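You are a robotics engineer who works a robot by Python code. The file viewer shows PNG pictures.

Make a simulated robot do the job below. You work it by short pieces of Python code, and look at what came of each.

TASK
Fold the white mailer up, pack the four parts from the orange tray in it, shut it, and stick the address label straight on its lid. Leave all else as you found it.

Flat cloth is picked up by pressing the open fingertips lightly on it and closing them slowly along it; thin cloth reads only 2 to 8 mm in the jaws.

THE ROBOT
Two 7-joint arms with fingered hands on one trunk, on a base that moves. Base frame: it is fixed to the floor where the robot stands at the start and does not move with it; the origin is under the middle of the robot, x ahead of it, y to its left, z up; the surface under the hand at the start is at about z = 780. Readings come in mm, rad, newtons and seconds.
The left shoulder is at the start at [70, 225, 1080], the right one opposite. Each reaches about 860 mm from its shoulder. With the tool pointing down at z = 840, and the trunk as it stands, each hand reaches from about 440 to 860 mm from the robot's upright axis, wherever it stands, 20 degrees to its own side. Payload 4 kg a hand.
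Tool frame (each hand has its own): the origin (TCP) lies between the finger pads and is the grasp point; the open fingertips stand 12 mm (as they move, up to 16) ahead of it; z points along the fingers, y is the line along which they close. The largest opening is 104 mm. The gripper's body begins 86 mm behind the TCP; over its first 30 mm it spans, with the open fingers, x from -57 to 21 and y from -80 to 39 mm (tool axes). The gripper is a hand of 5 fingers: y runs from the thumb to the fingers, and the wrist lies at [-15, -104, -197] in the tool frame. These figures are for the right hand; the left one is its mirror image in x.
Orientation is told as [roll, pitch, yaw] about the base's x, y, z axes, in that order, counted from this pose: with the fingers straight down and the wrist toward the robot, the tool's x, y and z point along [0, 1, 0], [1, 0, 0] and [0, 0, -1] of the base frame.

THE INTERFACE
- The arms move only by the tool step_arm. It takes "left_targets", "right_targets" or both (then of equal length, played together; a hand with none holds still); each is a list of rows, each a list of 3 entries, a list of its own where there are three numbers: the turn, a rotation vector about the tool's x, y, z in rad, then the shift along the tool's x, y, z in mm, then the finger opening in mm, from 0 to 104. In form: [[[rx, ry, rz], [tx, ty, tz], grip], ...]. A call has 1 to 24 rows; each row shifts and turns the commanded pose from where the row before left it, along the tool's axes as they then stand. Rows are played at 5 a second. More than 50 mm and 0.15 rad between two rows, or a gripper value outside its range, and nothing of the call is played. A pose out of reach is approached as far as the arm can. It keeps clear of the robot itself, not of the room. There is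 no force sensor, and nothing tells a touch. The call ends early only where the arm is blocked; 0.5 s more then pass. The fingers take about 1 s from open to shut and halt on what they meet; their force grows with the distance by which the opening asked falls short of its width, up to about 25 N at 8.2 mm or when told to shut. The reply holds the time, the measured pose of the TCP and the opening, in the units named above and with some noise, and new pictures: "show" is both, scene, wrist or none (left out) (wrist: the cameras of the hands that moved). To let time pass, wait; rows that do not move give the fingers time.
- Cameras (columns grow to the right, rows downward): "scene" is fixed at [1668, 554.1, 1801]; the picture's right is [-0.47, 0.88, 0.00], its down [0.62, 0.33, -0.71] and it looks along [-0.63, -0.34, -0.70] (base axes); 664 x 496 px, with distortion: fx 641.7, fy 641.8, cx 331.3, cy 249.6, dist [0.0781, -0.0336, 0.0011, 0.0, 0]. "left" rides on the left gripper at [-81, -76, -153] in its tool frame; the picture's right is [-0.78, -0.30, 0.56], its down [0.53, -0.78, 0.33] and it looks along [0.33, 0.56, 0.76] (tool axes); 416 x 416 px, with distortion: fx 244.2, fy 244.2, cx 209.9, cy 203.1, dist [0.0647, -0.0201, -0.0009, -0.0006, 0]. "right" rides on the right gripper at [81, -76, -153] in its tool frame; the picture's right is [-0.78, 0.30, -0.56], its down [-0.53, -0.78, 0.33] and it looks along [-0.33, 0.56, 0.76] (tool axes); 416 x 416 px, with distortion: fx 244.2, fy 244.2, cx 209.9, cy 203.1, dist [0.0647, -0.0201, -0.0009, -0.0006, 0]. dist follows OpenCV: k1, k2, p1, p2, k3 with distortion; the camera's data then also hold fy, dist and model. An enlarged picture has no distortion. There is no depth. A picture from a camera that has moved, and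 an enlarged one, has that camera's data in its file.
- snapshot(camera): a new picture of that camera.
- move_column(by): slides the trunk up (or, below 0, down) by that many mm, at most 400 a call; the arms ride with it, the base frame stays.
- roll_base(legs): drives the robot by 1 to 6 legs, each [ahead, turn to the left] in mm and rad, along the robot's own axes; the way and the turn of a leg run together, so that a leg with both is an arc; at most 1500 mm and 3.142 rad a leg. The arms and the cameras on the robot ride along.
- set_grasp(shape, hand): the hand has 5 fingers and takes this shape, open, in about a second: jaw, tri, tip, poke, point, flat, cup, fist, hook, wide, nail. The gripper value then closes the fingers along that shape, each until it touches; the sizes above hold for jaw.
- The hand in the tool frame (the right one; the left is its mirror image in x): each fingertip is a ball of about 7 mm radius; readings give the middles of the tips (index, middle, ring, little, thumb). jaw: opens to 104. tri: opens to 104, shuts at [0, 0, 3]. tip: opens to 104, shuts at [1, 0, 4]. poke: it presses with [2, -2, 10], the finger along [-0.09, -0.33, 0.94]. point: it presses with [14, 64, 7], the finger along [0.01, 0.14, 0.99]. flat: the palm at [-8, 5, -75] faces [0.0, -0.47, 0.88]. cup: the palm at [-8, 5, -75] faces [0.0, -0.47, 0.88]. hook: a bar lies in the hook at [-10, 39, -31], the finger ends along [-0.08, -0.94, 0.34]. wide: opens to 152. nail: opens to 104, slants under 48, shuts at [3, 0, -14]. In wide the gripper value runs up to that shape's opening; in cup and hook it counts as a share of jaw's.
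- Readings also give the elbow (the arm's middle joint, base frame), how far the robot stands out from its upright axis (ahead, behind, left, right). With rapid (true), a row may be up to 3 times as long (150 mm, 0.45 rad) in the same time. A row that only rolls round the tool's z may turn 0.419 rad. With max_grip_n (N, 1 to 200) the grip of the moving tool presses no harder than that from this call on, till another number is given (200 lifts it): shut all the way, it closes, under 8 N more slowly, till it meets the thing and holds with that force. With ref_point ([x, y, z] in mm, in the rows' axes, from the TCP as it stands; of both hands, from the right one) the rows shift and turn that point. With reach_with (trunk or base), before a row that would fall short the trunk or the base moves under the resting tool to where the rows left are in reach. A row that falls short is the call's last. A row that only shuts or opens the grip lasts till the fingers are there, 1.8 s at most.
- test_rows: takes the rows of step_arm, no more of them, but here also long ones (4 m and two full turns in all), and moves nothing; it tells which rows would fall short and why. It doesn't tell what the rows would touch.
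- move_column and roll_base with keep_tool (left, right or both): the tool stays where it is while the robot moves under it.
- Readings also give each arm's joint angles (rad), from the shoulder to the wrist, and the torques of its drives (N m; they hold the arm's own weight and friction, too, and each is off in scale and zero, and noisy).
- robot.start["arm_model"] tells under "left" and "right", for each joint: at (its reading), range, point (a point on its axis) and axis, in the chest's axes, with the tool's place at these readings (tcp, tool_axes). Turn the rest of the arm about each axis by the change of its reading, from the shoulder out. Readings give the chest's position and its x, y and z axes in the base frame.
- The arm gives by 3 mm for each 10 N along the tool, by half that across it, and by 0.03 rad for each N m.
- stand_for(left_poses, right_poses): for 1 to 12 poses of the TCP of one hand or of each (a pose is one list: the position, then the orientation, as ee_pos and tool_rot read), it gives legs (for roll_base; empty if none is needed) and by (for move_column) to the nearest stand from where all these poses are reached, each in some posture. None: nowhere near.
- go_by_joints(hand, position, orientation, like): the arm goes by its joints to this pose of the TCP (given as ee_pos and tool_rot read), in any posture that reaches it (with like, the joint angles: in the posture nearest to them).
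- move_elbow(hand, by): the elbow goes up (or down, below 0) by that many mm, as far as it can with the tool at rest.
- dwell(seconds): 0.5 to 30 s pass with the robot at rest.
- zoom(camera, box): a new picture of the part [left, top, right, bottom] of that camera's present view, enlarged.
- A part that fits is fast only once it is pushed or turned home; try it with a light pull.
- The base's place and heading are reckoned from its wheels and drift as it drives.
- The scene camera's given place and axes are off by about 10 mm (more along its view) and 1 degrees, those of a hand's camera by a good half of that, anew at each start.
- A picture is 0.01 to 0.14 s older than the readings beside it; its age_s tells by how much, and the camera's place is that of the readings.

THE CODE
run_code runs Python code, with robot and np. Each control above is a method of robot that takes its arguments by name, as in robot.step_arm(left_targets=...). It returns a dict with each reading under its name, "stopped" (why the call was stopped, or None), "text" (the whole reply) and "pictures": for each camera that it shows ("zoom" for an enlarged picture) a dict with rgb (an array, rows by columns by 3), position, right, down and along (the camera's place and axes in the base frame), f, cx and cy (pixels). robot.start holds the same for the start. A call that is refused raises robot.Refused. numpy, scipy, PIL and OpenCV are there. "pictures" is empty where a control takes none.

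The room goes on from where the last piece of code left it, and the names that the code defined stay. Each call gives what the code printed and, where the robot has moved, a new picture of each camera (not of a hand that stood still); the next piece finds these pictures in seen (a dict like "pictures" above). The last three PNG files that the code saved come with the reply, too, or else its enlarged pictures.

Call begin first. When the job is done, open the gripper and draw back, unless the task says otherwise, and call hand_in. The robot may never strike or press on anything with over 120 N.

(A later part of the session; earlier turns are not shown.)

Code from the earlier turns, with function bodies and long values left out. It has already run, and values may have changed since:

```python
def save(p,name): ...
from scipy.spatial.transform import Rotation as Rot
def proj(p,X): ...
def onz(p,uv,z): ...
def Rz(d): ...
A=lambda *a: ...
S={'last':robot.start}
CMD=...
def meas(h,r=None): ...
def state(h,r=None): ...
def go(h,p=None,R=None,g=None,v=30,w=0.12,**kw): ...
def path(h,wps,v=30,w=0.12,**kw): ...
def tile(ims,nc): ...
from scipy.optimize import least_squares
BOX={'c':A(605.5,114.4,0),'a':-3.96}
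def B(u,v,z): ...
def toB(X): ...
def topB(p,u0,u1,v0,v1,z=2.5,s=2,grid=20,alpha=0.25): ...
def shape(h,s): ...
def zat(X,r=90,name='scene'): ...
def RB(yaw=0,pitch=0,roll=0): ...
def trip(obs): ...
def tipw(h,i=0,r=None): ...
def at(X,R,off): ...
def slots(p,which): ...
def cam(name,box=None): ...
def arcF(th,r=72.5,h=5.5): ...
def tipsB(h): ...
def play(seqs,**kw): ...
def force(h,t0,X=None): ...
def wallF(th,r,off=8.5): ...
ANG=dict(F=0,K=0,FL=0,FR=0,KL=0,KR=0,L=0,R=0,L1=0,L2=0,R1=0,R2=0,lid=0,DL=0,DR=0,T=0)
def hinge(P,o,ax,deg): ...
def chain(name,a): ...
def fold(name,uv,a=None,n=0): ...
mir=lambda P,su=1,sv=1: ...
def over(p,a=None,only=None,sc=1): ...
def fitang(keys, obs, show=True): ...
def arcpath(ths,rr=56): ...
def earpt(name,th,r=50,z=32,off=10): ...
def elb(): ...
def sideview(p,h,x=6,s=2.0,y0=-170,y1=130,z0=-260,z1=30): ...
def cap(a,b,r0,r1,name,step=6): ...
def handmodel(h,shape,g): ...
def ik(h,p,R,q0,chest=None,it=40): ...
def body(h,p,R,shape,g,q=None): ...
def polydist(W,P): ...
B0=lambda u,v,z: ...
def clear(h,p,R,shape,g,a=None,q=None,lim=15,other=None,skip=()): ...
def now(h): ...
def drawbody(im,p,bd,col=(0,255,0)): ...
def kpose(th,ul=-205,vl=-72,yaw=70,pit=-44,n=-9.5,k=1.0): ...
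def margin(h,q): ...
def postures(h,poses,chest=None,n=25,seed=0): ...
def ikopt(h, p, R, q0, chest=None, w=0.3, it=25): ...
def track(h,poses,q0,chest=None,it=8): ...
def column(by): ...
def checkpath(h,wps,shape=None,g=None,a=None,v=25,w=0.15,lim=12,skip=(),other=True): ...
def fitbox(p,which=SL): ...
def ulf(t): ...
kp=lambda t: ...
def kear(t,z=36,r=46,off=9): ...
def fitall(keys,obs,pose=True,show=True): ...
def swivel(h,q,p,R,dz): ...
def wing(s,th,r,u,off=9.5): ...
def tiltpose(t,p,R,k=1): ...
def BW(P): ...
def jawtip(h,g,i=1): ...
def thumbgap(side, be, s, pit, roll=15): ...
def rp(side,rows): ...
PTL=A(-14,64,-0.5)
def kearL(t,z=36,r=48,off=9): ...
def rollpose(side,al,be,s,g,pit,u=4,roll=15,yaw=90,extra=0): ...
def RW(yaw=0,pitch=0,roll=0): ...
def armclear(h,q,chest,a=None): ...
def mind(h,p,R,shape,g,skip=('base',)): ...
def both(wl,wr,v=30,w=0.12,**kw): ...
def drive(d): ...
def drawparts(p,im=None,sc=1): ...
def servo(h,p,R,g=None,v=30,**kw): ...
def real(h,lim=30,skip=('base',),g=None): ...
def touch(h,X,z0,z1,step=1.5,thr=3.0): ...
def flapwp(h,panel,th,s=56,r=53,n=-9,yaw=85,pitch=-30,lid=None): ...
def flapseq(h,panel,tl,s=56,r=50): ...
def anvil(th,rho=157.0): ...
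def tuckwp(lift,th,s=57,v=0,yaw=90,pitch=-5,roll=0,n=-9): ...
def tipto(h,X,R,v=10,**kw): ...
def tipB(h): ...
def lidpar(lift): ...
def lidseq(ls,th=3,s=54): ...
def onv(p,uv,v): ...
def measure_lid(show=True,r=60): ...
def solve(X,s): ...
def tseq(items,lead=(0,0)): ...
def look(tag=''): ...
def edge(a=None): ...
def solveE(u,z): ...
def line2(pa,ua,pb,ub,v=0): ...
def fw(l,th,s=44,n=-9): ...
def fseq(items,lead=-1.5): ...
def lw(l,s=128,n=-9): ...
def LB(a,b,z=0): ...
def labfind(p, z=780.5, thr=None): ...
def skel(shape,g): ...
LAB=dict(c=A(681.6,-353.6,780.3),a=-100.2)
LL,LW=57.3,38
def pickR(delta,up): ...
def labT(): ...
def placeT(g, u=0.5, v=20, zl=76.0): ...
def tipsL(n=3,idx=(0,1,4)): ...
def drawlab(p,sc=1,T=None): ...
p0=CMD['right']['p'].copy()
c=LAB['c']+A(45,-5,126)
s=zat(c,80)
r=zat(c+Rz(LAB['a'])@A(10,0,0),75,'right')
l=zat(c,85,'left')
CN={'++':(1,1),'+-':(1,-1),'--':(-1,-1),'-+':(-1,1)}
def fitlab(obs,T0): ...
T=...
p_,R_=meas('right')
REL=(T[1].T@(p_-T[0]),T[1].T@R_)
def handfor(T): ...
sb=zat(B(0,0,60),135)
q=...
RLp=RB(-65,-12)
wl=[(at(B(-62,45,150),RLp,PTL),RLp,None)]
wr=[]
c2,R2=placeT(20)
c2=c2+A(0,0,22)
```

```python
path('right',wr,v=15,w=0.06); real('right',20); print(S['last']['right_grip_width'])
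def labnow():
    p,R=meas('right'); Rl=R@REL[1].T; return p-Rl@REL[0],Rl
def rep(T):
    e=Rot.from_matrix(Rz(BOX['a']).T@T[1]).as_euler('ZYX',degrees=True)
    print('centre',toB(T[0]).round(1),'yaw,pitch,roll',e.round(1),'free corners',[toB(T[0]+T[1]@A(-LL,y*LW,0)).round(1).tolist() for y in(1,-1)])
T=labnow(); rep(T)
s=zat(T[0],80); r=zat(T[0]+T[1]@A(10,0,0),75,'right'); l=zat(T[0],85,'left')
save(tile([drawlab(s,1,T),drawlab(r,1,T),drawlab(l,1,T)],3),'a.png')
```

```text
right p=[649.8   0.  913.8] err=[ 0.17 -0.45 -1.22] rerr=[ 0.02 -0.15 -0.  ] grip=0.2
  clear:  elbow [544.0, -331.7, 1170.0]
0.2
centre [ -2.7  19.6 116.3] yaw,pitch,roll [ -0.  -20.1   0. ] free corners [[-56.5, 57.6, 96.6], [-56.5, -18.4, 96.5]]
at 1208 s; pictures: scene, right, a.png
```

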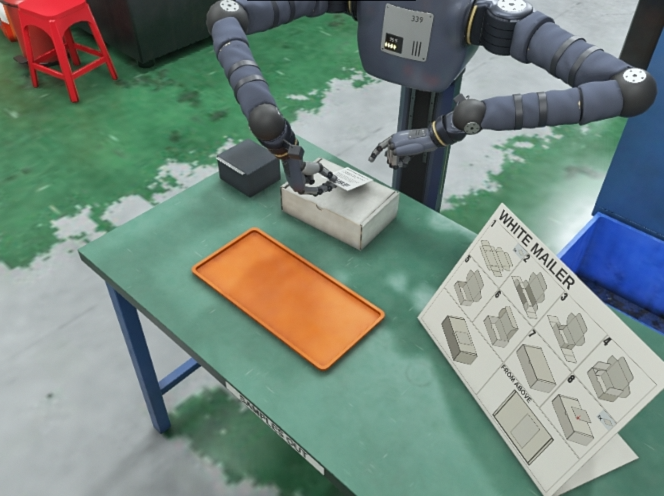

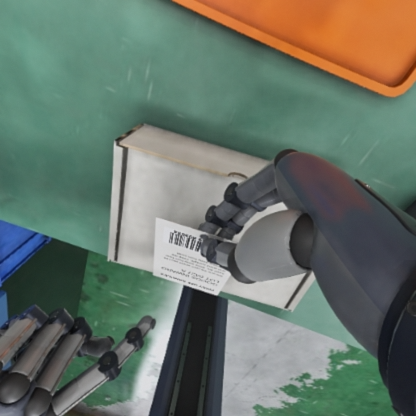

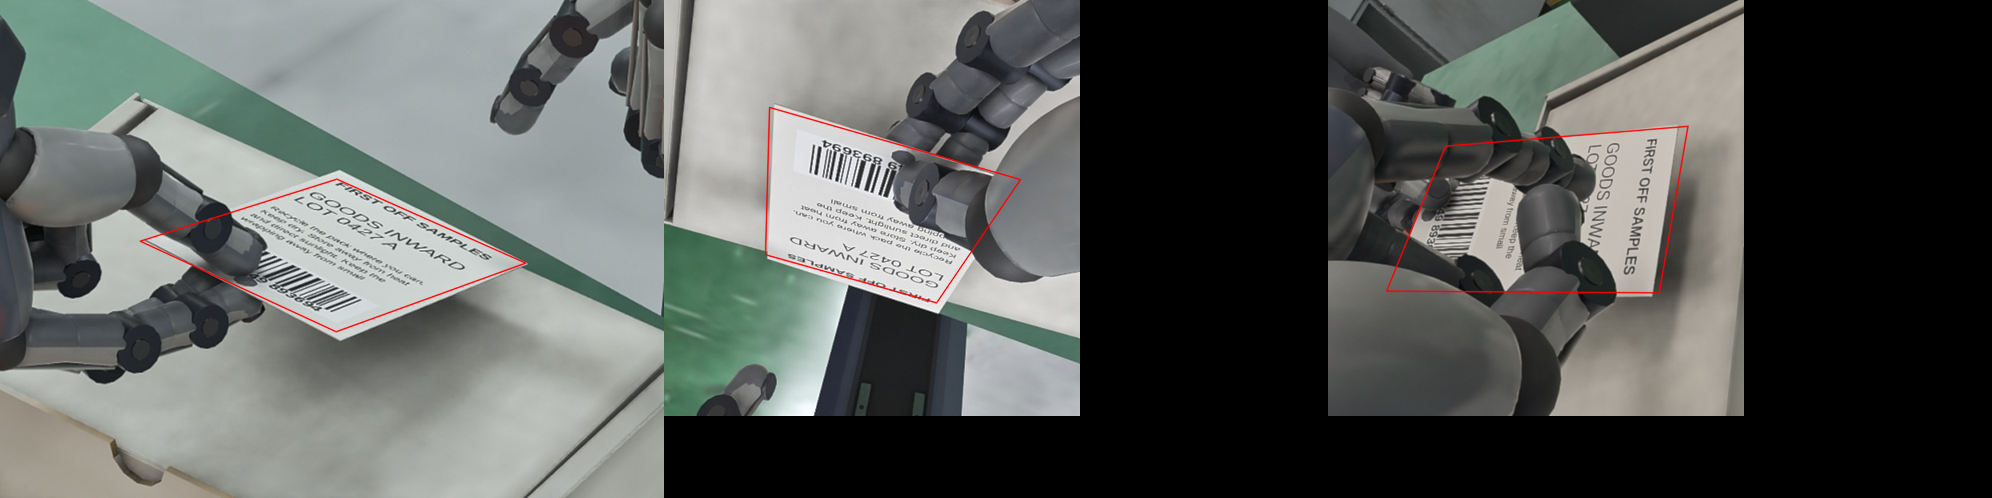

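```python
T1=fitlab([(s,'++',(340,340)),(s,'--',(338,170)),(s,'-+',(528,264)),(s,'+-',(147,235)),(r,'++',(111,104)),(r,'-+',(104,258)),(r,'--',(274,313)),(l,'--',(348,127)),(l,'-+',(324,296))],T); rep(T1)
T2=fitlab([(s,'++',(340,340)),(s,'--',(338,170)),(s,'-+',(528,264)),(s,'+-',(147,235)),(l,'--',(348,127)),(l,'-+',(324,296))],T); rep(T2)
T3=fitlab([(s,'++',(340,340)),(s,'--',(338,170)),(s,'-+',(528,264)),(s,'+-',(147,235)),(r,'++',(111,104)),(r,'-+',(104,258)),(r,'--',(274,313))],T); rep(T3)
ANG.update(K=90.5,lid=91.3)
save(tile([over(cam('left'),only=['base','lid','L','R'],sc=2),over(cam('right'),only=['base','lid','L','R'],sc=2)],2),'a.png')
```

```text
res [-1.  -0.9 -0.3 -0.4 -1.1 -0.5 -1.6  0.4 -2.7 -1.1 -1.8 -1.8 -1.7 -1.3  1.9 -2.8  1.2 -1.2]
centre [ -1.9  20.5 118.1] yaw,pitch,roll [  0.6 -19.3  -2.9] free corners [[-55.7, 57.9, 97.3], [-56.2, -18.0, 100.9]]
res [ 0.4 -0.6  0.5  0.4 -0.2  0.5 -0.4  0.6  0.1 -1.4 -0.2  0.5]
centre [ -0.8  22.6 119. ] yaw,pitch,roll [  0.8 -19.8  -3.1] free corners [[-54.5, 59.8, 97.6], [-54.8, -16.1, 101.5]]
res [ 0.  -0.3  0.7 -0.8 -0.4 -0.6 -0.4  0.7 -0.4  0.4  0.7 -0.9 -0.6 -0.4]
centre [ -6.1  18.7 114.6] yaw,pitch,roll [  0.7 -19.   -3.4] free corners [[-60.0, 56.0, 93.9], [-60.5, -19.9, 98.1]]
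at 1208 s; pictures: a.png
```

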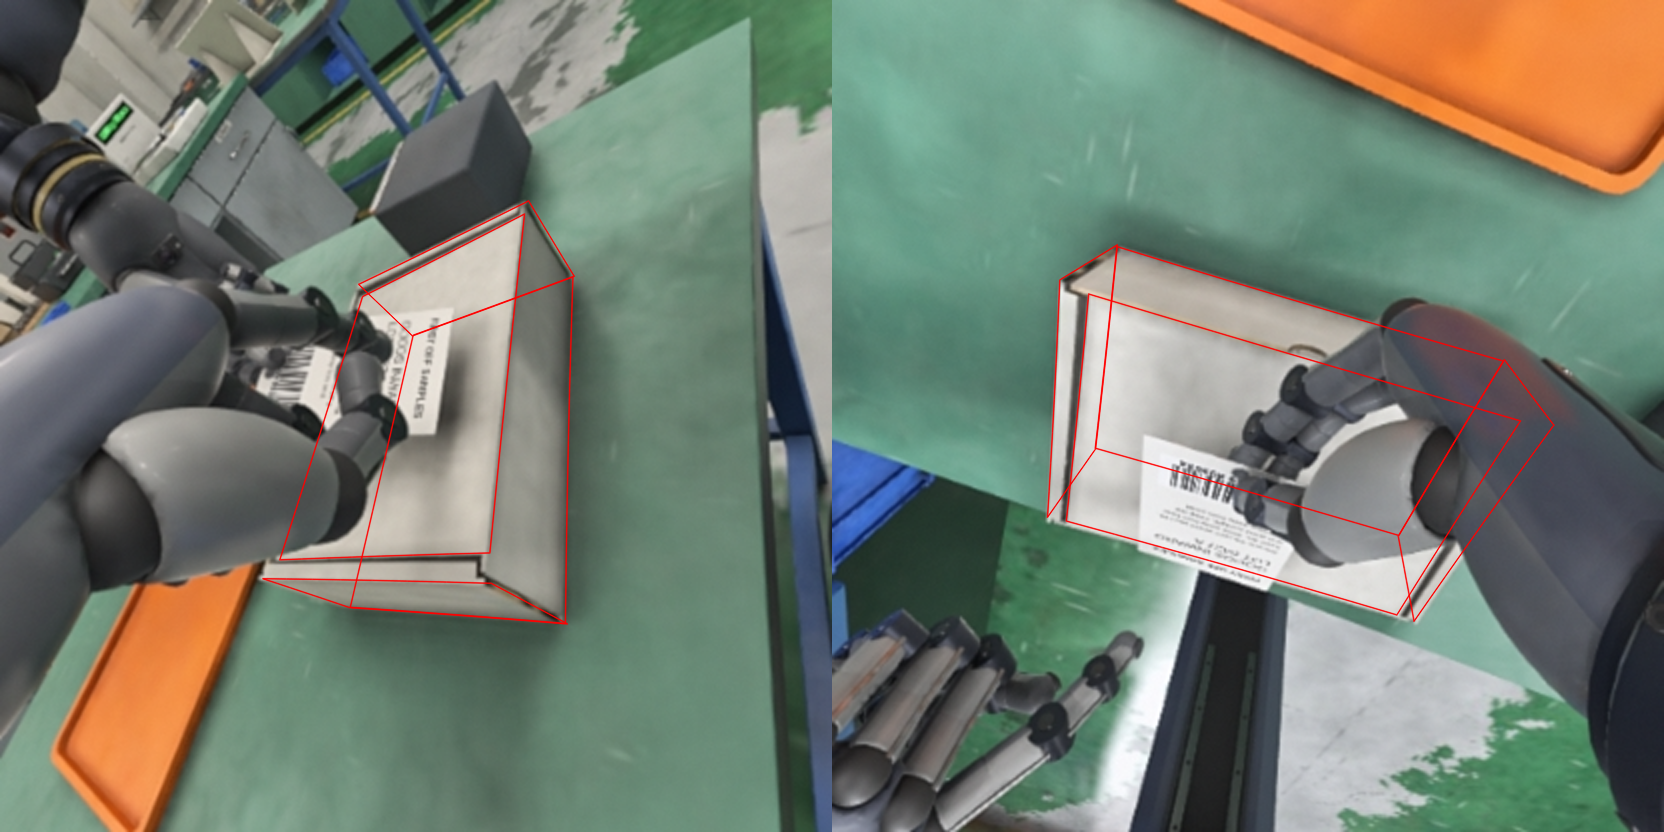

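```python
p_,R_=meas('right'); REL=(T1[1].T@(p_-T1[0]),T1[1].T@R_)
p,R=handfor(placeT(20,zl=88)); go('right',p,R,v=6,w=0.04)
OFF=p-meas('right')[0]; print(OFF)
p,R=handfor(placeT(20,zl=80.5)); go('right',p+OFF*0.7,R,v=3); T=labnow(); rep(T)
s=zat(T[0]+T[1]@A(-15,0,0),62); r=zat(T[0]+T[1]@A(10,0,0),75,'right'); l=zat(T[0]+T[1]@A(-40,0,0),60,'left')
save(tile([drawlab(s,2,T)],1),'a.png'); save(tile([drawlab(r,2,T),drawlab(l,2,T)],2),'b.png')
```

```text
right p=[649.8  -1.1 903. ] err=[ 1.29 -0.37 -0.31] rerr=[0.04 0.14 0.22] grip=0.2
[-1.29  0.37  0.31]
right p=[649.2  -1.1 896.9] err=[ 1.6  -0.63  0.88] rerr=[ 0.13 -0.06  0.19] grip=0.0
centre [ -2.2  19.6 101.2] yaw,pitch,roll [  0.1 -20.    0.1] free corners [[-56.2, 57.5, 81.6], [-55.9, -18.5, 81.5]]
at 1210 s; pictures: scene, right, a.png, b.png
```

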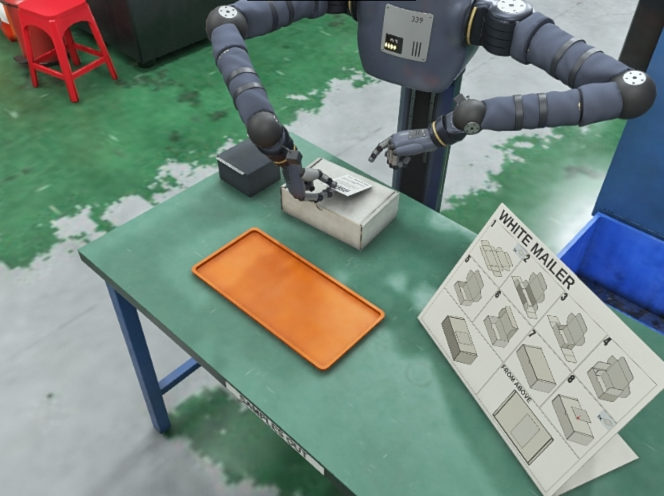

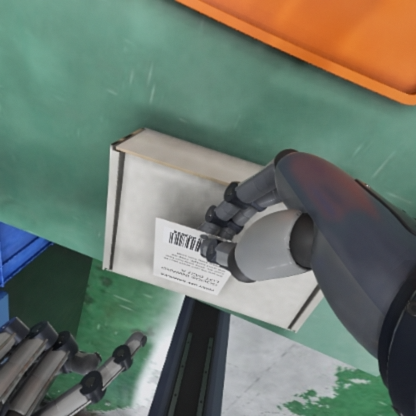

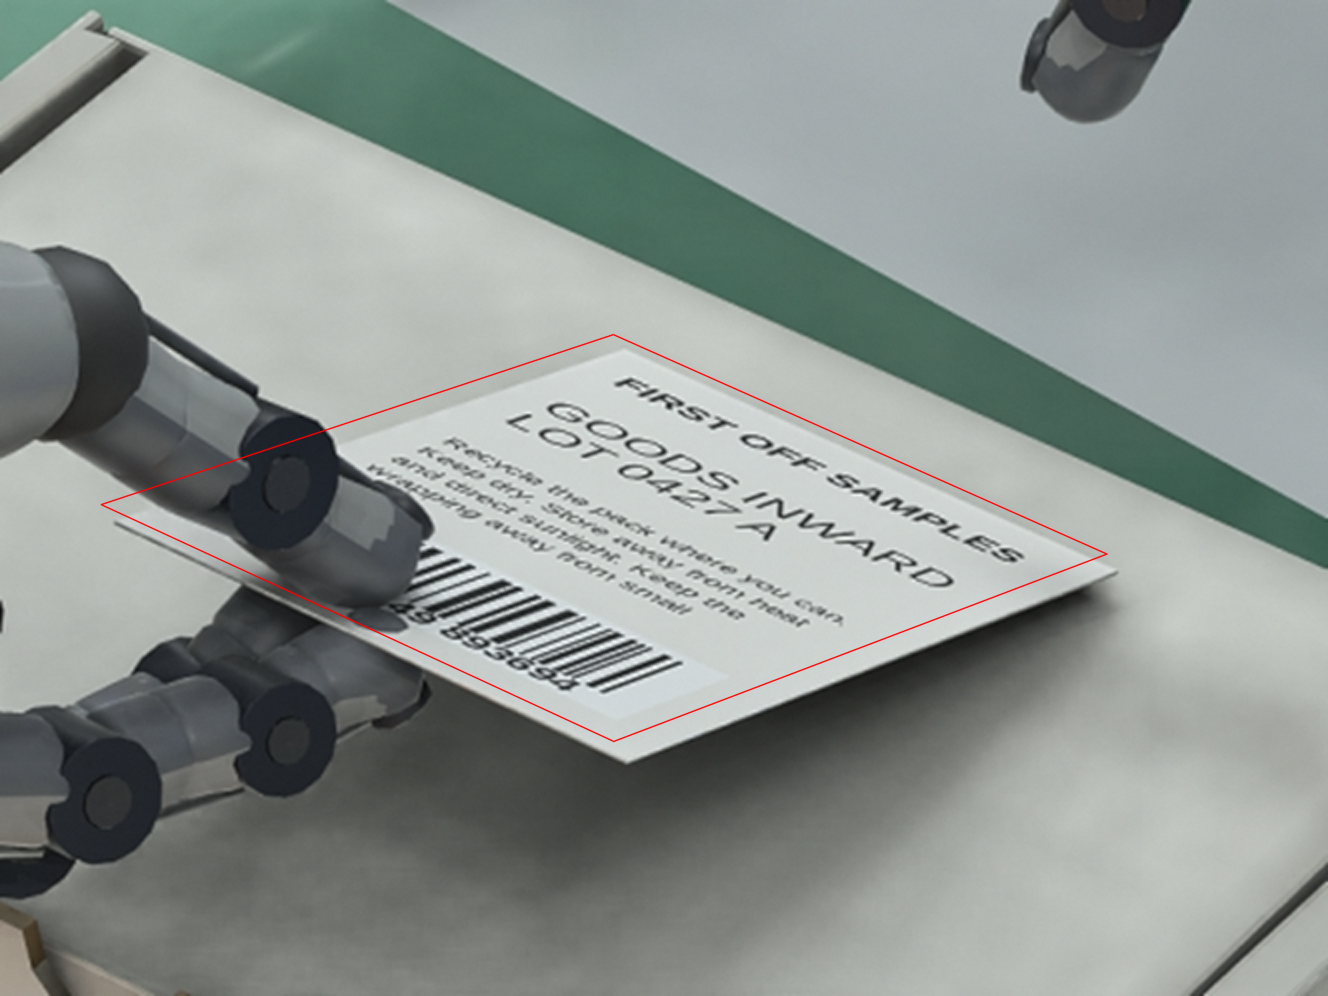

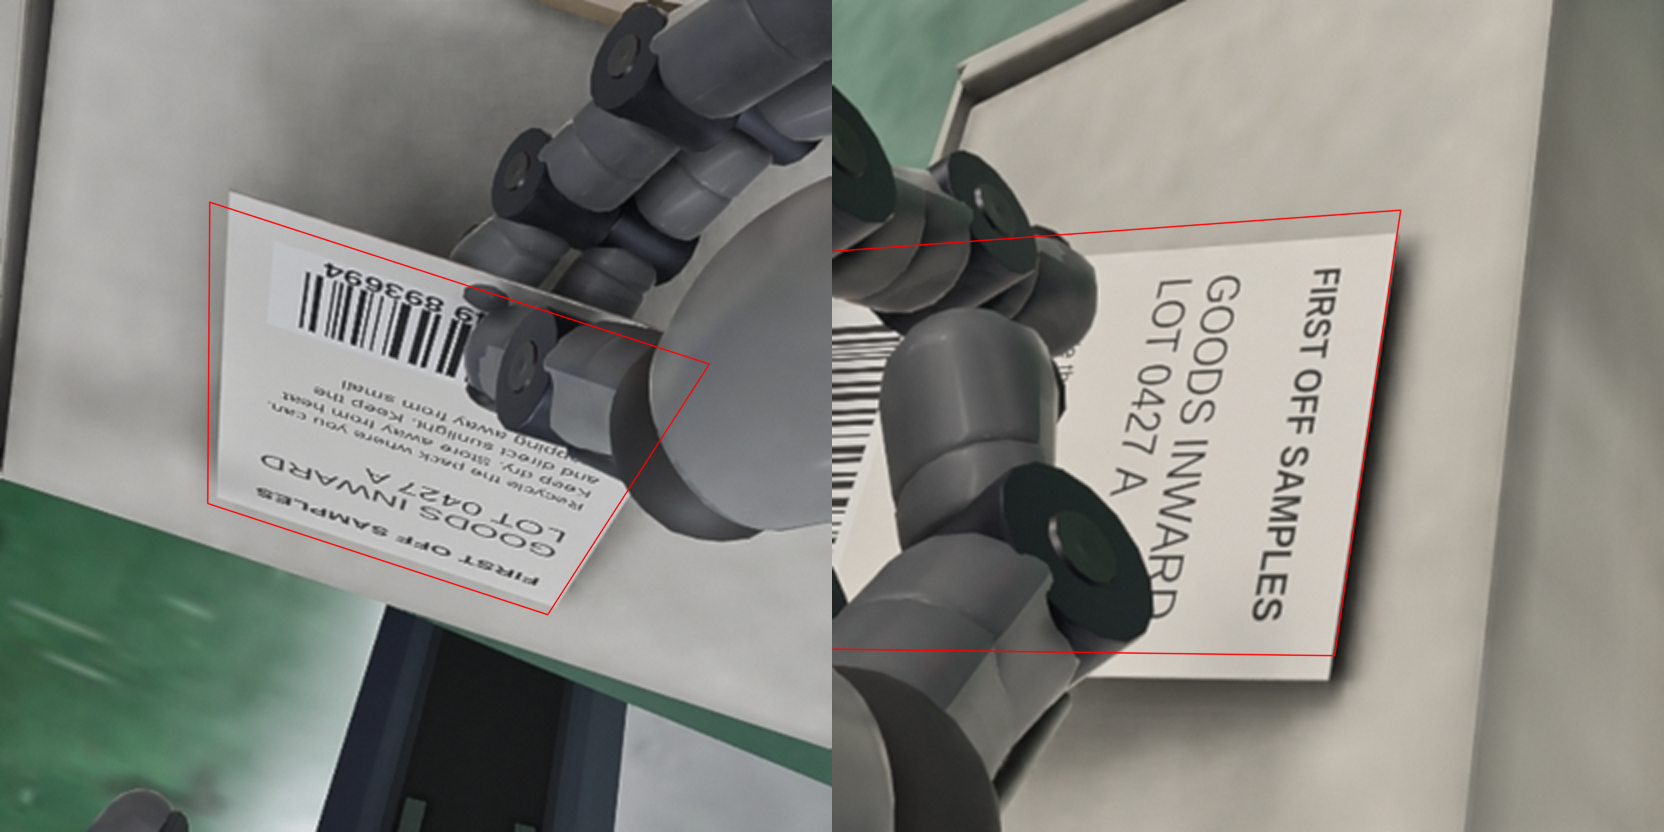

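```python
T2=fitlab([(s,'++',(626/2,763/2)),(s,'--',(623/2,350/2)),(s,'-+',(1117/2,572/2)),(s,'+-',(114/2,522/2)),(l,'--',((1396-832)/2,117)),(l,'-+',((1330-832)/2,340))],T); rep(T2)
def ang(p,uv,z):
    X=toB(onz(p,uv,780+z)); d=X[1]-X[0]; return X.round(1).tolist(),round(np.degrees(np.arctan2(d[1],d[0])),2)
print('left cam  label',ang(l,[((1396-832)/2,117),((1330-832)/2,340)],79),'\n   lid',ang(l,[((1553-832)/2,0),((1465-832)/2,415)],76))
print('scene  label',ang(s,[(623/2,350/2),(1117/2,572/2)],79),'\n   lid',ang(s,[(150/2,47/2),(1327/2,571/2)],76))
print('right  label',ang(r,[(545/2,605/2),(216/2,497/2)],79),'\n   lid',ang(r,[(831/2,749/2),(0,478/2)],76))
```

```text
res [ 0.1 -0.1  0.2  0.4  0.2  0.3 -0.1  0.1 -0.1 -0.6 -0.1 -0.1]
centre [ -1.2  22.4 100. ] yaw,pitch,roll [  0.2 -20.1   0. ] free corners [[-55.1, 60.2, 80.3], [-54.9, -15.8, 80.3]]
left cam  label ([[-54.1, -16.2, 79.0], [-54.2, 59.6, 79.0]], np.float64(90.11)) 
   lid ([[-75.7, -58.3, 76.0], [-75.3, 81.4, 76.0]], np.float64(89.85))
scene  label ([[-56.6, -17.3, 79.0], [-56.7, 58.9, 79.0]], np.float64(90.06)) 
   lid ([[-75.9, -108.1, 76.0], [-76.1, 77.9, 76.0]], np.float64(90.08))
right  label ([[-56.5, -17.9, 79.0], [-56.8, 56.3, 79.0]], np.float64(90.25)) 
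   lid ([[-75.1, -89.7, 76.0], [-76.7, 105.7, 76.0]], np.float64(90.46))
at 1210 s; pictures: none, as the robot has not moved
```

```python
PR=CMD['right']['p']+Rz(BOX['a'])@A(-0.5,-1.5,-4.5)
go('right',PR,v=2); T=labnow(); rep(T)
wl=[(at(B(-50,24,105),RLp,PTL),RLp,None)]
checkpath('left',wl,lim=12); path('left',wl,v=10); print(tipB('left'),toB(tipw('left',0)))
tipto('left',B(-51,21,92),RLp,v=5); print(tipB('left'),toB(tipw('left',0)))
s=zat(T[0]+T[1]@A(-15,0,0),62); r=zat(T[0]+T[1]@A(-30,0,0),65,'right'); l=zat(T[0]+T[1]@A(-50,0,0),50,'left')
save(tile([s,r,l],2),'a.png')
```

```text
right p=[648.5  -1.3 890.8] err=[ 1.6   0.58 -0.72] rerr=[ 0.08 -0.05  0.18] grip=0.0
centre [-2.9 19.3 95.1] yaw,pitch,roll [  0.1 -20.    0.1] free corners [[-56.9, 57.2, 75.5], [-56.6, -18.8, 75.4]]
  end q [ 1.32  1.08 -1.71  2.24  1.35 -0.51 -0.14] elbow [ 399.04  507.76 1112.29]
   every row is in reach
left p=[552.6  89.4 870.3] err=[-0.56 -1.97 -0.9 ] rerr=[ 0.04 -0.05 -0.15] grip=0.1
[-50.46  21.93 104.05] [-51.24  24.09 103.77]
left p=[552.6  88.2 855.6] err=[ 0.84 -0.33 -2.6 ] rerr=[ 0.07 -0.15 -0.13] grip=0.1
[-50.29  20.73  89.33] [-51.08  22.9   89.05]
at 1214 s; pictures: scene, right, left, a.png
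```

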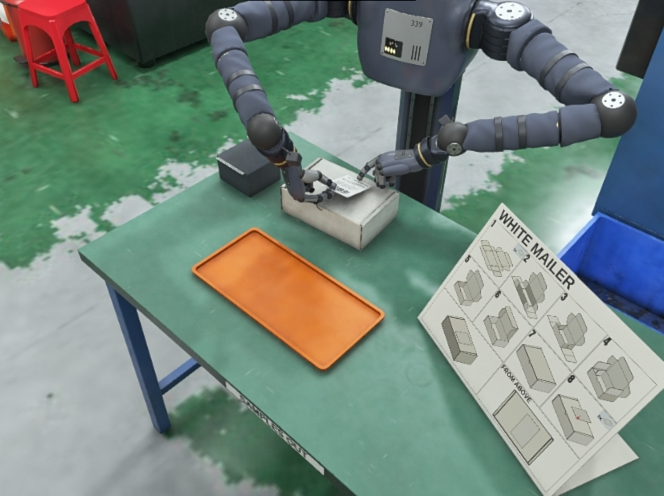

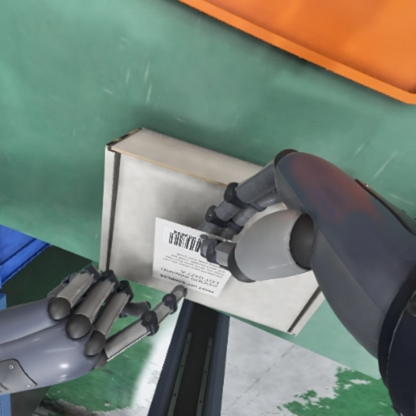

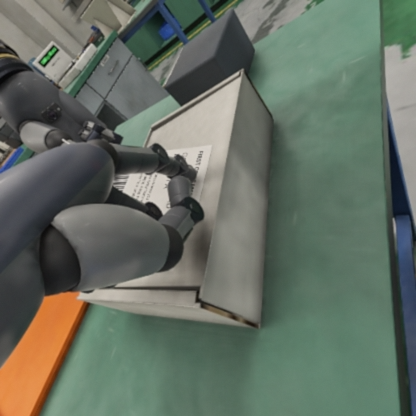

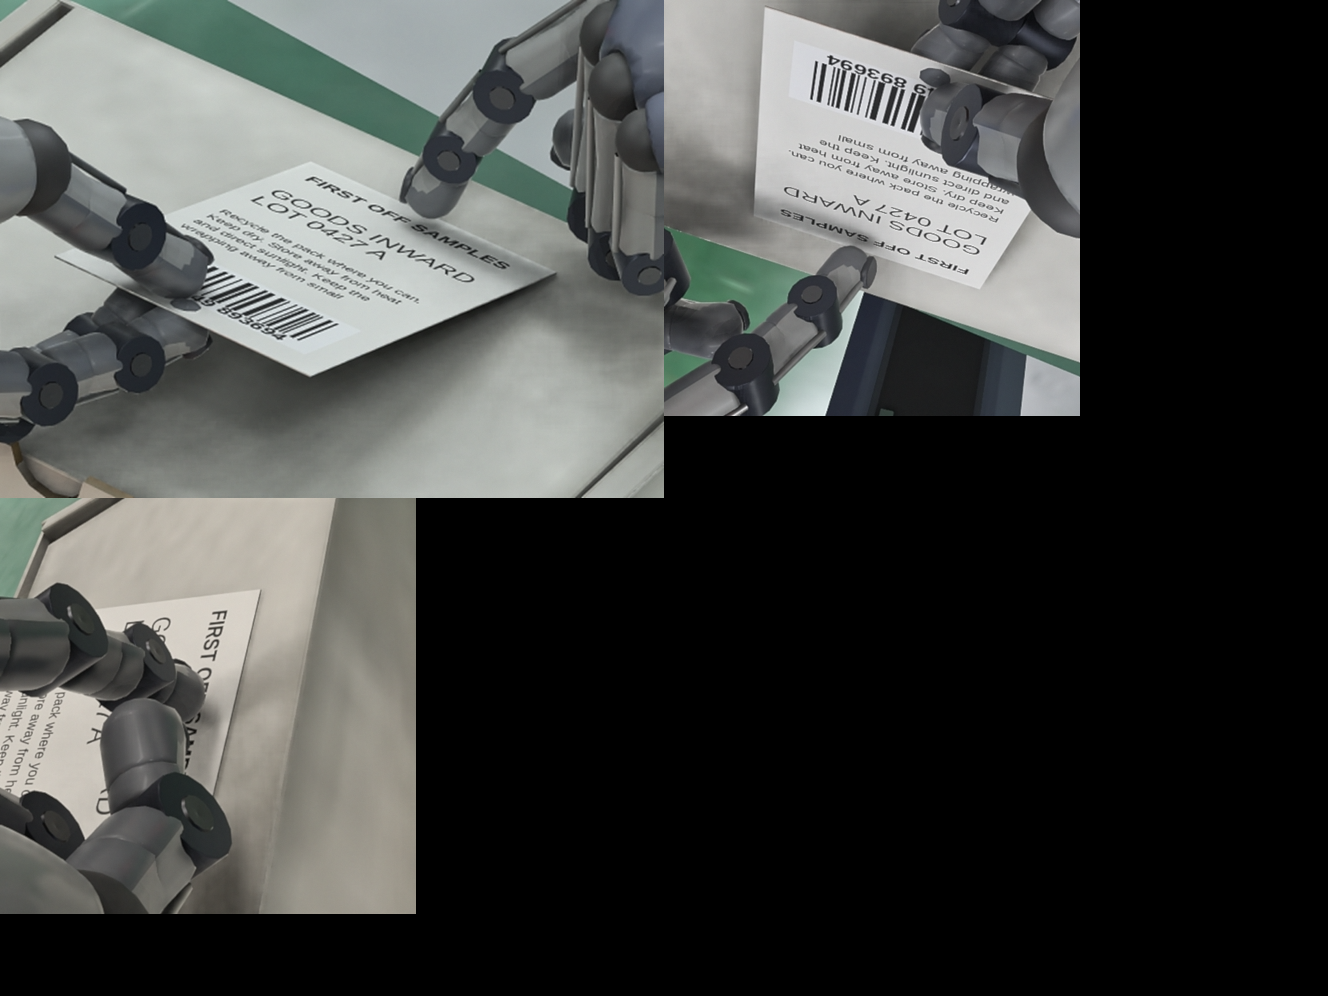

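```python
t0L=np.array(S['last']['left_joint torques'])
for z in (90,88.5,87,85.5,84,82.5):
    tipto('left',B(-51,21,z),RLp,v=2); f=force('left',t0L,tipw('left',0)); print(z,tipB('left'),f)
    ZP=z
    if f[2]>2.0: break
s=zat(T[0]+T[1]@A(-15,0,0),62); r=zat(T[0]+T[1]@A(-30,0,0),65,'right'); l=zat(T[0]+T[1]@A(-50,0,0),50,'left')
save(tile([s,r,l],2),'a.png'); print(S['last']['right_fingertips'],tipsB('right').round(1))
```

```text
left p=[553.1  89.3 854.9] err=[ 1.34  0.77 -1.3 ] rerr=[ 0.07 -0.15 -0.01] grip=0.1
90 [-49.83  21.92  88.63] [-0.24  1.1   1.07]
left p=[553.2  87.9 851.8] err=[ 1.44 -0.63 -2.9 ] rerr=[ 0.07 -0.15 -0.13] grip=0.1
88.5 [-49.66  20.52  85.53] [ 0.49 -0.54 -0.22]
left p=[552.9  88.6 851.7] err=[ 1.14  0.07 -1.5 ] rerr=[ 0.07 -0.15 -0.01] grip=0.1
87 [-49.93  21.2   85.43] [0.11 0.53 0.59]
left p=[552.8  88.  851.3] err=[ 1.04 -0.53 -0.4 ] rerr=[-0.04 -0.19 -0.13] grip=0.1
85.5 [-50.08  20.59  85.15] [ 0.71 -0.76  0.34]
left p=[552.1  88.8 851. ] err=[0.34 0.27 0.8 ] rerr=[-0.31 -0.27 -0.07] grip=0.1
84 [-50.85  21.36  85.16] [ 0.08 -0.07  1.69]
left p=[552.4  88.2 850.6] err=[ 0.64 -0.33  1.9 ] rerr=[-0.42 -0.3  -0.07] grip=0.1
82.5 [-50.48  20.83  84.89] [0.09 0.23 3.16]
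[[8.5, 6.1, 4.2], [-9.1, 6.5, 4.0], [-25.1, -4.1, -64.7], [-37.4, -6.3, -70.6], [-0.2, -5.6, 2.6]] [[ 46.3  17.3 105.1]
 [ 39.6   1.4 101.8]
 [ 83.9 -42.6 136.3]
 [ 82.8 -56.2 138.6]
 [ 39.    9.1 114.8]]
at 1217 s; pictures: scene, left, a.png
```

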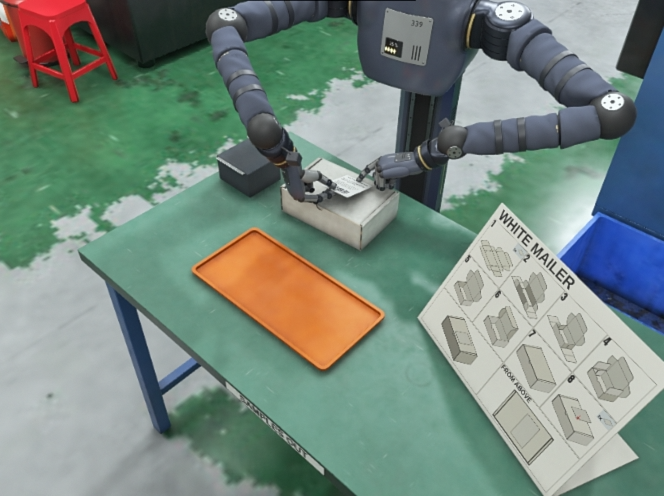

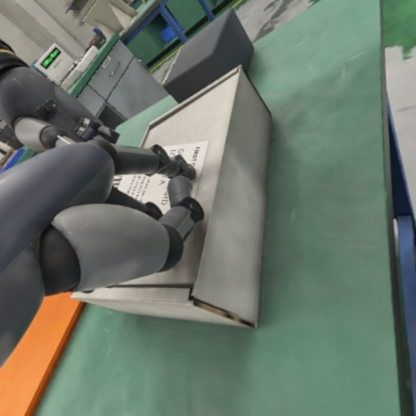

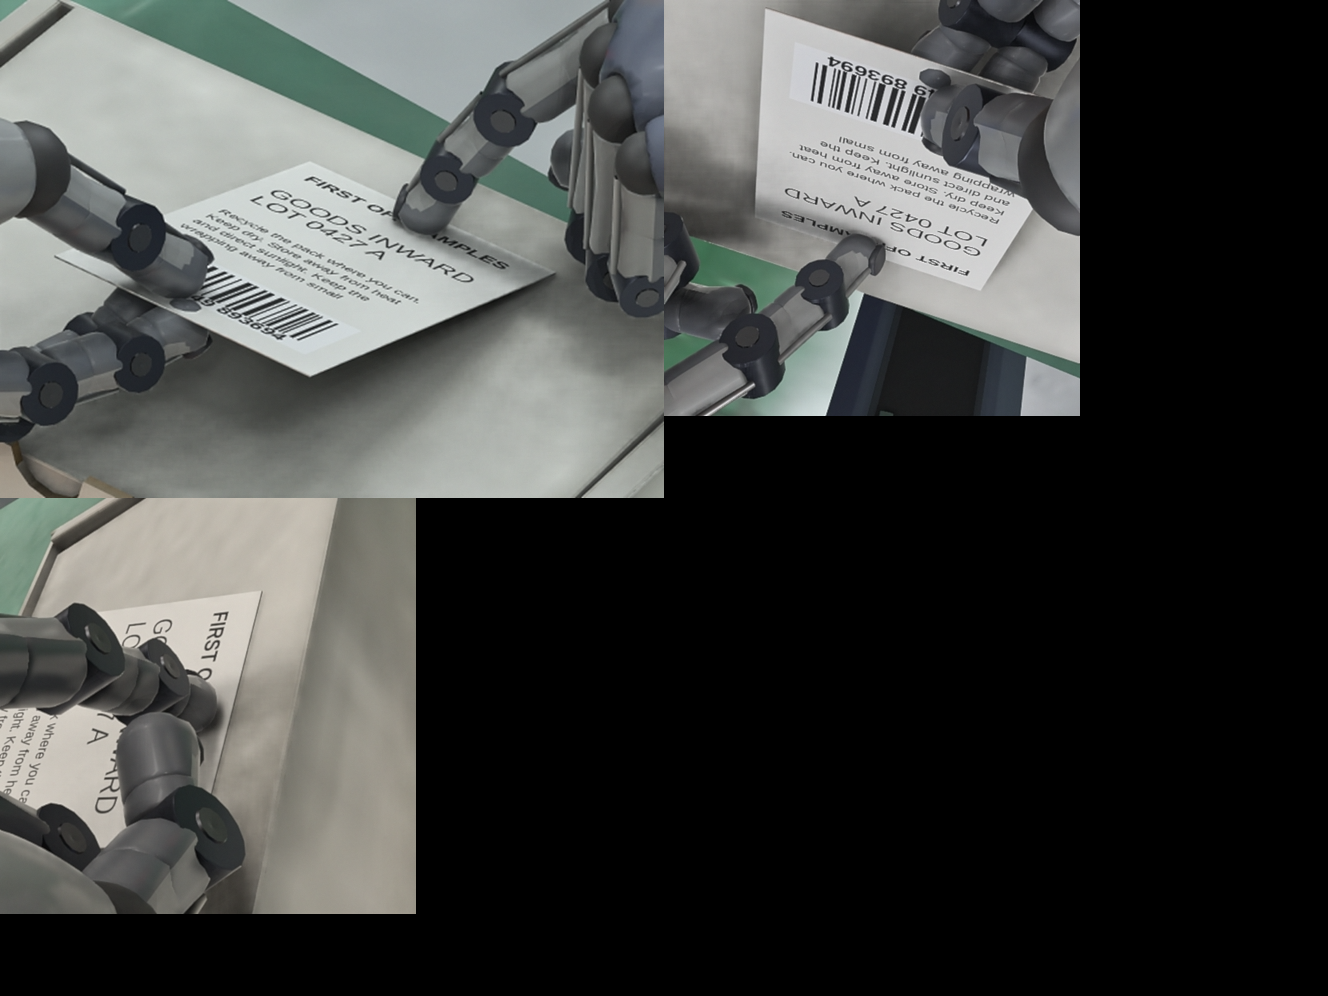

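```python
FM=A(0,13,4)   # middle of the two supporting tips at opening 12
R_0=CMD['right']['R'].copy(); ax=Rz(BOX['a'])@A(0,1,0)
def rotv(d): return Rot.from_rotvec(ax*np.radians(-d)).as_matrix()@R_0
q=np.array(S['last']['right_joint angles'])
for d,z,u in ((0,98,45),(8,94,45),(16,89,45),(22,85.5,45),(22,85.5,58),(22,85.5,68),(28,85.5,68),(28,92,80)):
    p=at(B(u,9.3,z),rotv(d),FM); q,e=ikopt('right',p,rotv(d),q); print(d,z,u,round(e,3),(rotv(d)@A(0,0,1)).round(2),clear('right',p,rotv(d),'tri',12,None,q,9,now('left')))
go('right',g=12); robot.dwell(seconds=0.5); print(tipsB('right').round(1).tolist(),tipB('left'))
s=zat(T[0]+T[1]@A(-5,0,0),66); r=zat(T[0]+T[1]@A(0,0,0),75,'right')
save(tile([s,r],2),'a.png')
```

```text
0 98 45 0.001 [-0.74  0.54 -0.4 ] F:mid2=3 lid:mid2=8 T:mid2=8
8 94 45 0.0 [-0.67  0.53 -0.51] F:mid2=3 lid:mid2=7 T:mid2=8
16 89 45 0.0 [-0.6   0.52 -0.61] F:mid2=3 lid:mid2=4 T:mid2=7
22 85.5 45 0.0 [-0.53  0.51 -0.68] F:mid2=2 lid:mid2=2 T:mid2=6
22 85.5 58 0.001 [-0.53  0.51 -0.68] F:mid2=-1 lid:mid2=2 T:mid2=2
22 85.5 68 0.001 [-0.53  0.51 -0.68] F:mid3=-2 lid:mid3=3 T:mid3=3
28 85.5 68 0.0 [-0.46  0.5  -0.73] F:mid3=-1 lid:mid3=3 T:mid3=3
28 92 80 0.0 [-0.46  0.5  -0.73] F:mid3=5
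right p=[648.5  -1.2 890.7] err=[ 1.6   0.68 -0.82] rerr=[ 0.13 -0.06  0.07] grip=14.8
[[49.7, 17.1, 98.1], [42.6, 1.0, 94.4], [77.5, -40.4, 134.5], [76.1, -52.3, 137.3], [35.9, 9.6, 121.7]] [-50.12  20.6   84.52]
at 1219 s; pictures: scene, right, a.png
```

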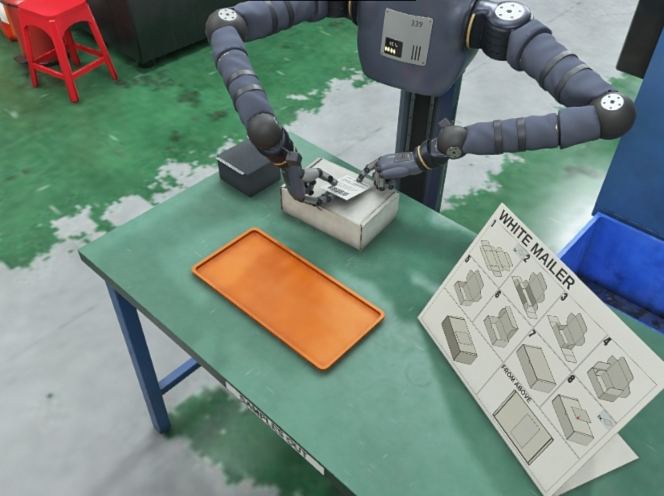

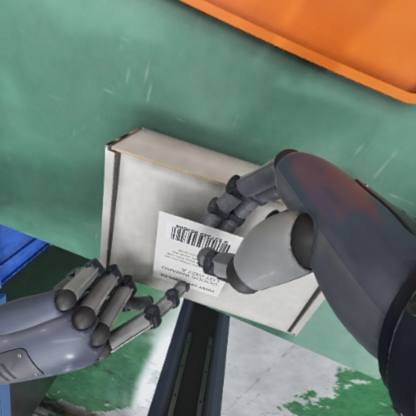

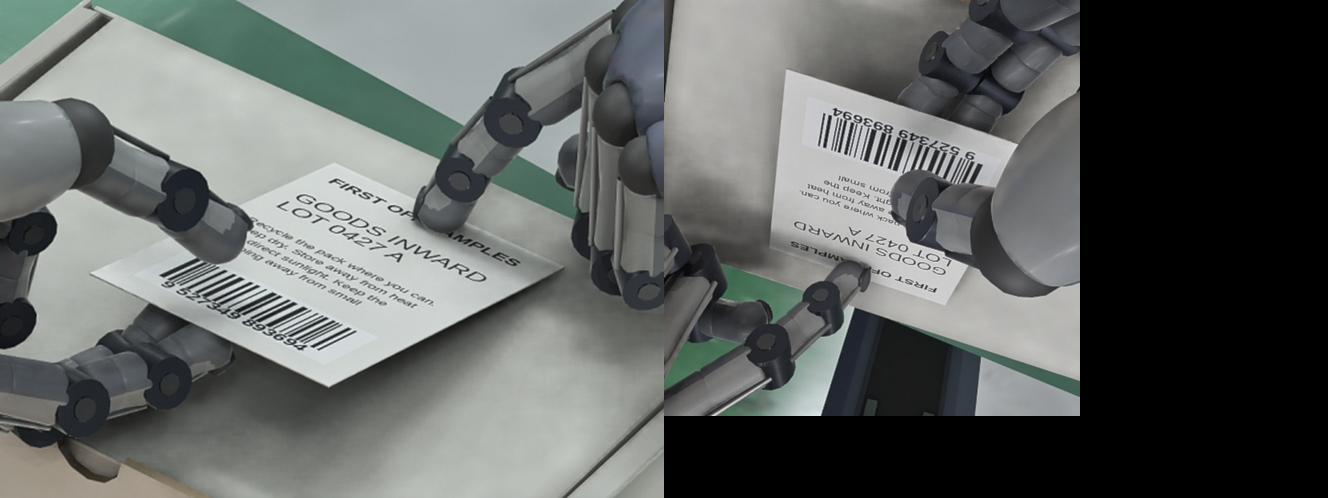

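```python
import inspect
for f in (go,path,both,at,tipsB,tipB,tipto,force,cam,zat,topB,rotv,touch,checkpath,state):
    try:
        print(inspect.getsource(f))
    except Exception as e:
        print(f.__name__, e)
print(state())
print(tipsB('right'))
print(tipB('left'))
```

```text
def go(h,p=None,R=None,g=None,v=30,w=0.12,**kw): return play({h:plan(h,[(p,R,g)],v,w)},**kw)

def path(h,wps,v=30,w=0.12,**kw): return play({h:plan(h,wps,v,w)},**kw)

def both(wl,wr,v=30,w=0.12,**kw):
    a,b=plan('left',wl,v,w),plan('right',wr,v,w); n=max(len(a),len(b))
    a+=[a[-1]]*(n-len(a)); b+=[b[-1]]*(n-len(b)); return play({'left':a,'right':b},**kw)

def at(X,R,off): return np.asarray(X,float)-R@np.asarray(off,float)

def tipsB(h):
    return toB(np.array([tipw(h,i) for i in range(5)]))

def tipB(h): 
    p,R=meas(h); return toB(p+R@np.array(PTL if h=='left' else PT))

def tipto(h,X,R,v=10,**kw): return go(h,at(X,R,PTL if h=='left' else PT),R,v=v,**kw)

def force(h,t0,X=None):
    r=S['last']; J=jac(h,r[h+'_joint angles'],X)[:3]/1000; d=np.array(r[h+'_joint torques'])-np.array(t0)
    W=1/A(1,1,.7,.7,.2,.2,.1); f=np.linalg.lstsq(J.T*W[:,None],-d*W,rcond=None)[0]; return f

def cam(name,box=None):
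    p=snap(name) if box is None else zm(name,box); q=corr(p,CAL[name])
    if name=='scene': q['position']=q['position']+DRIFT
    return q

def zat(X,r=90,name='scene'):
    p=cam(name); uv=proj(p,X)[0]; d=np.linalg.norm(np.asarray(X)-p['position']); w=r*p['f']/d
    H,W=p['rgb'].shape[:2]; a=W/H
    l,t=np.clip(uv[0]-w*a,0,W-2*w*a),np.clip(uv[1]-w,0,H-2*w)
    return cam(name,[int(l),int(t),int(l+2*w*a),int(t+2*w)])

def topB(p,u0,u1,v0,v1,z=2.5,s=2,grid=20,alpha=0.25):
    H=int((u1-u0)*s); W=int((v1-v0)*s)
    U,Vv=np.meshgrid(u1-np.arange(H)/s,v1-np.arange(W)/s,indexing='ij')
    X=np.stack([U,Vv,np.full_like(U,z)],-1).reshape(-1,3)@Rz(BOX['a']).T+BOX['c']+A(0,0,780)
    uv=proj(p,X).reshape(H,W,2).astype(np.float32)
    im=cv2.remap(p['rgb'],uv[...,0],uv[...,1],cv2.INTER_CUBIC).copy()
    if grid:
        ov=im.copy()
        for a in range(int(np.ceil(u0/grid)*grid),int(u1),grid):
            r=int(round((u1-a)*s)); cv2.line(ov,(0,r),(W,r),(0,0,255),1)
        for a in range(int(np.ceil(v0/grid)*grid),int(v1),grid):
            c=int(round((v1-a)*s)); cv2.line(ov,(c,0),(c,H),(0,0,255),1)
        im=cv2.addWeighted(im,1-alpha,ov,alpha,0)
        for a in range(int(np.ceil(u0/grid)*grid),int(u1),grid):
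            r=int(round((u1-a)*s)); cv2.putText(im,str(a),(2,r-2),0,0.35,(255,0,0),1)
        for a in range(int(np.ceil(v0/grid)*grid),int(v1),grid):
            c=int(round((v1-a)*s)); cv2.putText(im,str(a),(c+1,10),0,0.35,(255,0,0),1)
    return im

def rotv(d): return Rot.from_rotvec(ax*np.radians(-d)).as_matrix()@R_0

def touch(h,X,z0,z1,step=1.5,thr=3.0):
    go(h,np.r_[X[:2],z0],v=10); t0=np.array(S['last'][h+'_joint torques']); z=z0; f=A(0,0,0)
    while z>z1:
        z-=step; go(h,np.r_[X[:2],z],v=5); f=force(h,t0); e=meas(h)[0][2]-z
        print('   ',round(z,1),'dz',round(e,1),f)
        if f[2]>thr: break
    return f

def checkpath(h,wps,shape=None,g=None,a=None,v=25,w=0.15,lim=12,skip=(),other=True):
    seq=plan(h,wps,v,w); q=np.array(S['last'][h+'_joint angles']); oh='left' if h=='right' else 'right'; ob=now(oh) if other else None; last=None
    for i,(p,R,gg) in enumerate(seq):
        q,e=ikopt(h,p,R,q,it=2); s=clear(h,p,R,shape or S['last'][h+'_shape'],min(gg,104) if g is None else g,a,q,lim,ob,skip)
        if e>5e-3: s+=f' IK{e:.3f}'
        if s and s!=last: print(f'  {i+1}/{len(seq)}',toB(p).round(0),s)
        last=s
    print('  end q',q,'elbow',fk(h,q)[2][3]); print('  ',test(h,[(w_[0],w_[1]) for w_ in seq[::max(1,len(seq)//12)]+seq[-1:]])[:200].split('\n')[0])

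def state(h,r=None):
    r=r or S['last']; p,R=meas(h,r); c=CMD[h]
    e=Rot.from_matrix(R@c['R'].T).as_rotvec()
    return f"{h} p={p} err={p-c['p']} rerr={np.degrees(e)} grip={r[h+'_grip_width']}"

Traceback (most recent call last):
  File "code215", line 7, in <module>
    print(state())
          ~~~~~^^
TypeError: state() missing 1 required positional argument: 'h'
at 1219 s; pictures: none, as the robot has not moved
```

```python
print(state('left')); print(state('right'))
print(tipsB('right')); print(tipB('left'))
print(ax, R_0, FM)
p=zat(B(0,15,85),110); save(p['rgb'],'a.png') if False else None
```

```text
left p=[552.6  87.9 850.2] err=[ 0.84 -0.63  1.5 ] rerr=[-0.45 -0.2   0.02] grip=96.1
right p=[648.5  -1.2 890.7] err=[ 1.6   0.68 -0.82] rerr=[ 0.13 -0.06  0.07] grip=14.8
[[ 49.68  17.09  98.14]
 [ 42.63   1.05  94.39]
 [ 77.51 -40.42 134.5 ]
 [ 76.14 -52.34 137.28]
 [ 35.92   9.55 121.69]]
[-50.12  20.6   84.52]
[0.14 0.99 0.  ] [[ 0.52  0.43 -0.74]
 [ 0.84 -0.09  0.54]
 [ 0.17 -0.9  -0.4 ]] [ 0. 13.  4.]
at 1219 s; pictures: 1698_zoom.png
```

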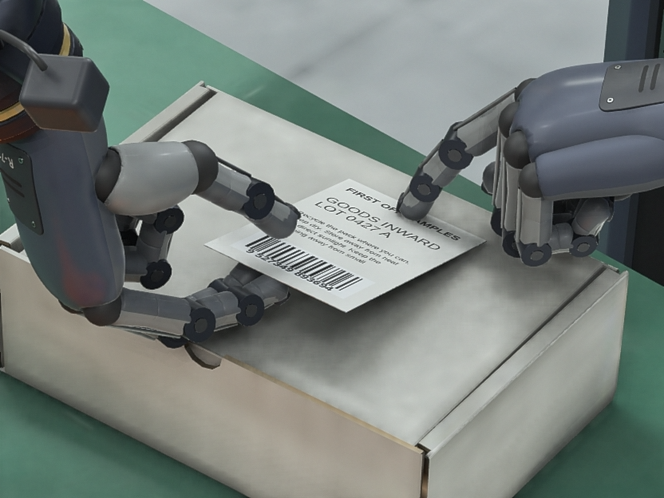

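```python
print(toB(meas('right')[0]+meas('right')[1]@A(*FM)), CMD['right']['g'])
t0R=np.array(S['last']['right_joint torques'])
for d,z,u in ((8,94,45),(16,89.5,45)):
    go('right',at(B(u,9.3,z),rotv(d),FM),rotv(d),v=6,w=0.04)
    print(state('right')); print(tipsB('right').round(1)); print('fR',force('right',t0R),'fL',force('left',t0L), tipB('left'))
p=zat(B(0,15,85),100)
```

```text
[45.88  9.37 97.4 ] 12.0
right p=[646.8  -0.2 886.7] err=[ 0.98  0.66 -0.14] rerr=[0.09 0.21 0.23] grip=14.8
right p=[646.8  -0.2 886.7] err=[ 0.98  0.66 -0.14] rerr=[0.09 0.21 0.23] grip=14.8
[[ 49.5  17.9  95.1]
 [ 41.8   1.9  91.3]
 [ 71.1 -38.1 135. ]
 [ 69.6 -49.4 136.4]
 [ 32.   10.7 116.4]]
fR [-0.17 -0.99  1.5 ] fL [ 0.85 -3.07  1.4 ] [-50.32  20.43  84.39]
right p=[646.8  -0.5 882.9] err=[2.7  0.12 1.28] rerr=[ 0.14  0.11 -0.13] grip=14.8
right p=[646.8  -0.5 882.9] err=[2.7  0.12 1.28] rerr=[ 0.14  0.11 -0.13] grip=14.8
[[ 51.1  17.5  92.5]
 [ 44.    1.6  87.7]
 [ 66.5 -38.6 135. ]
 [ 64.8 -49.9 136.2]
 [ 30.7  10.5 111.2]]
fR [-1.7  -1.87  3.07] fL [ 1.15 -2.57  1.25] [-50.98  20.84  82.89]
at 1222 s; pictures: scene, right, left, 1702_zoom.png
```

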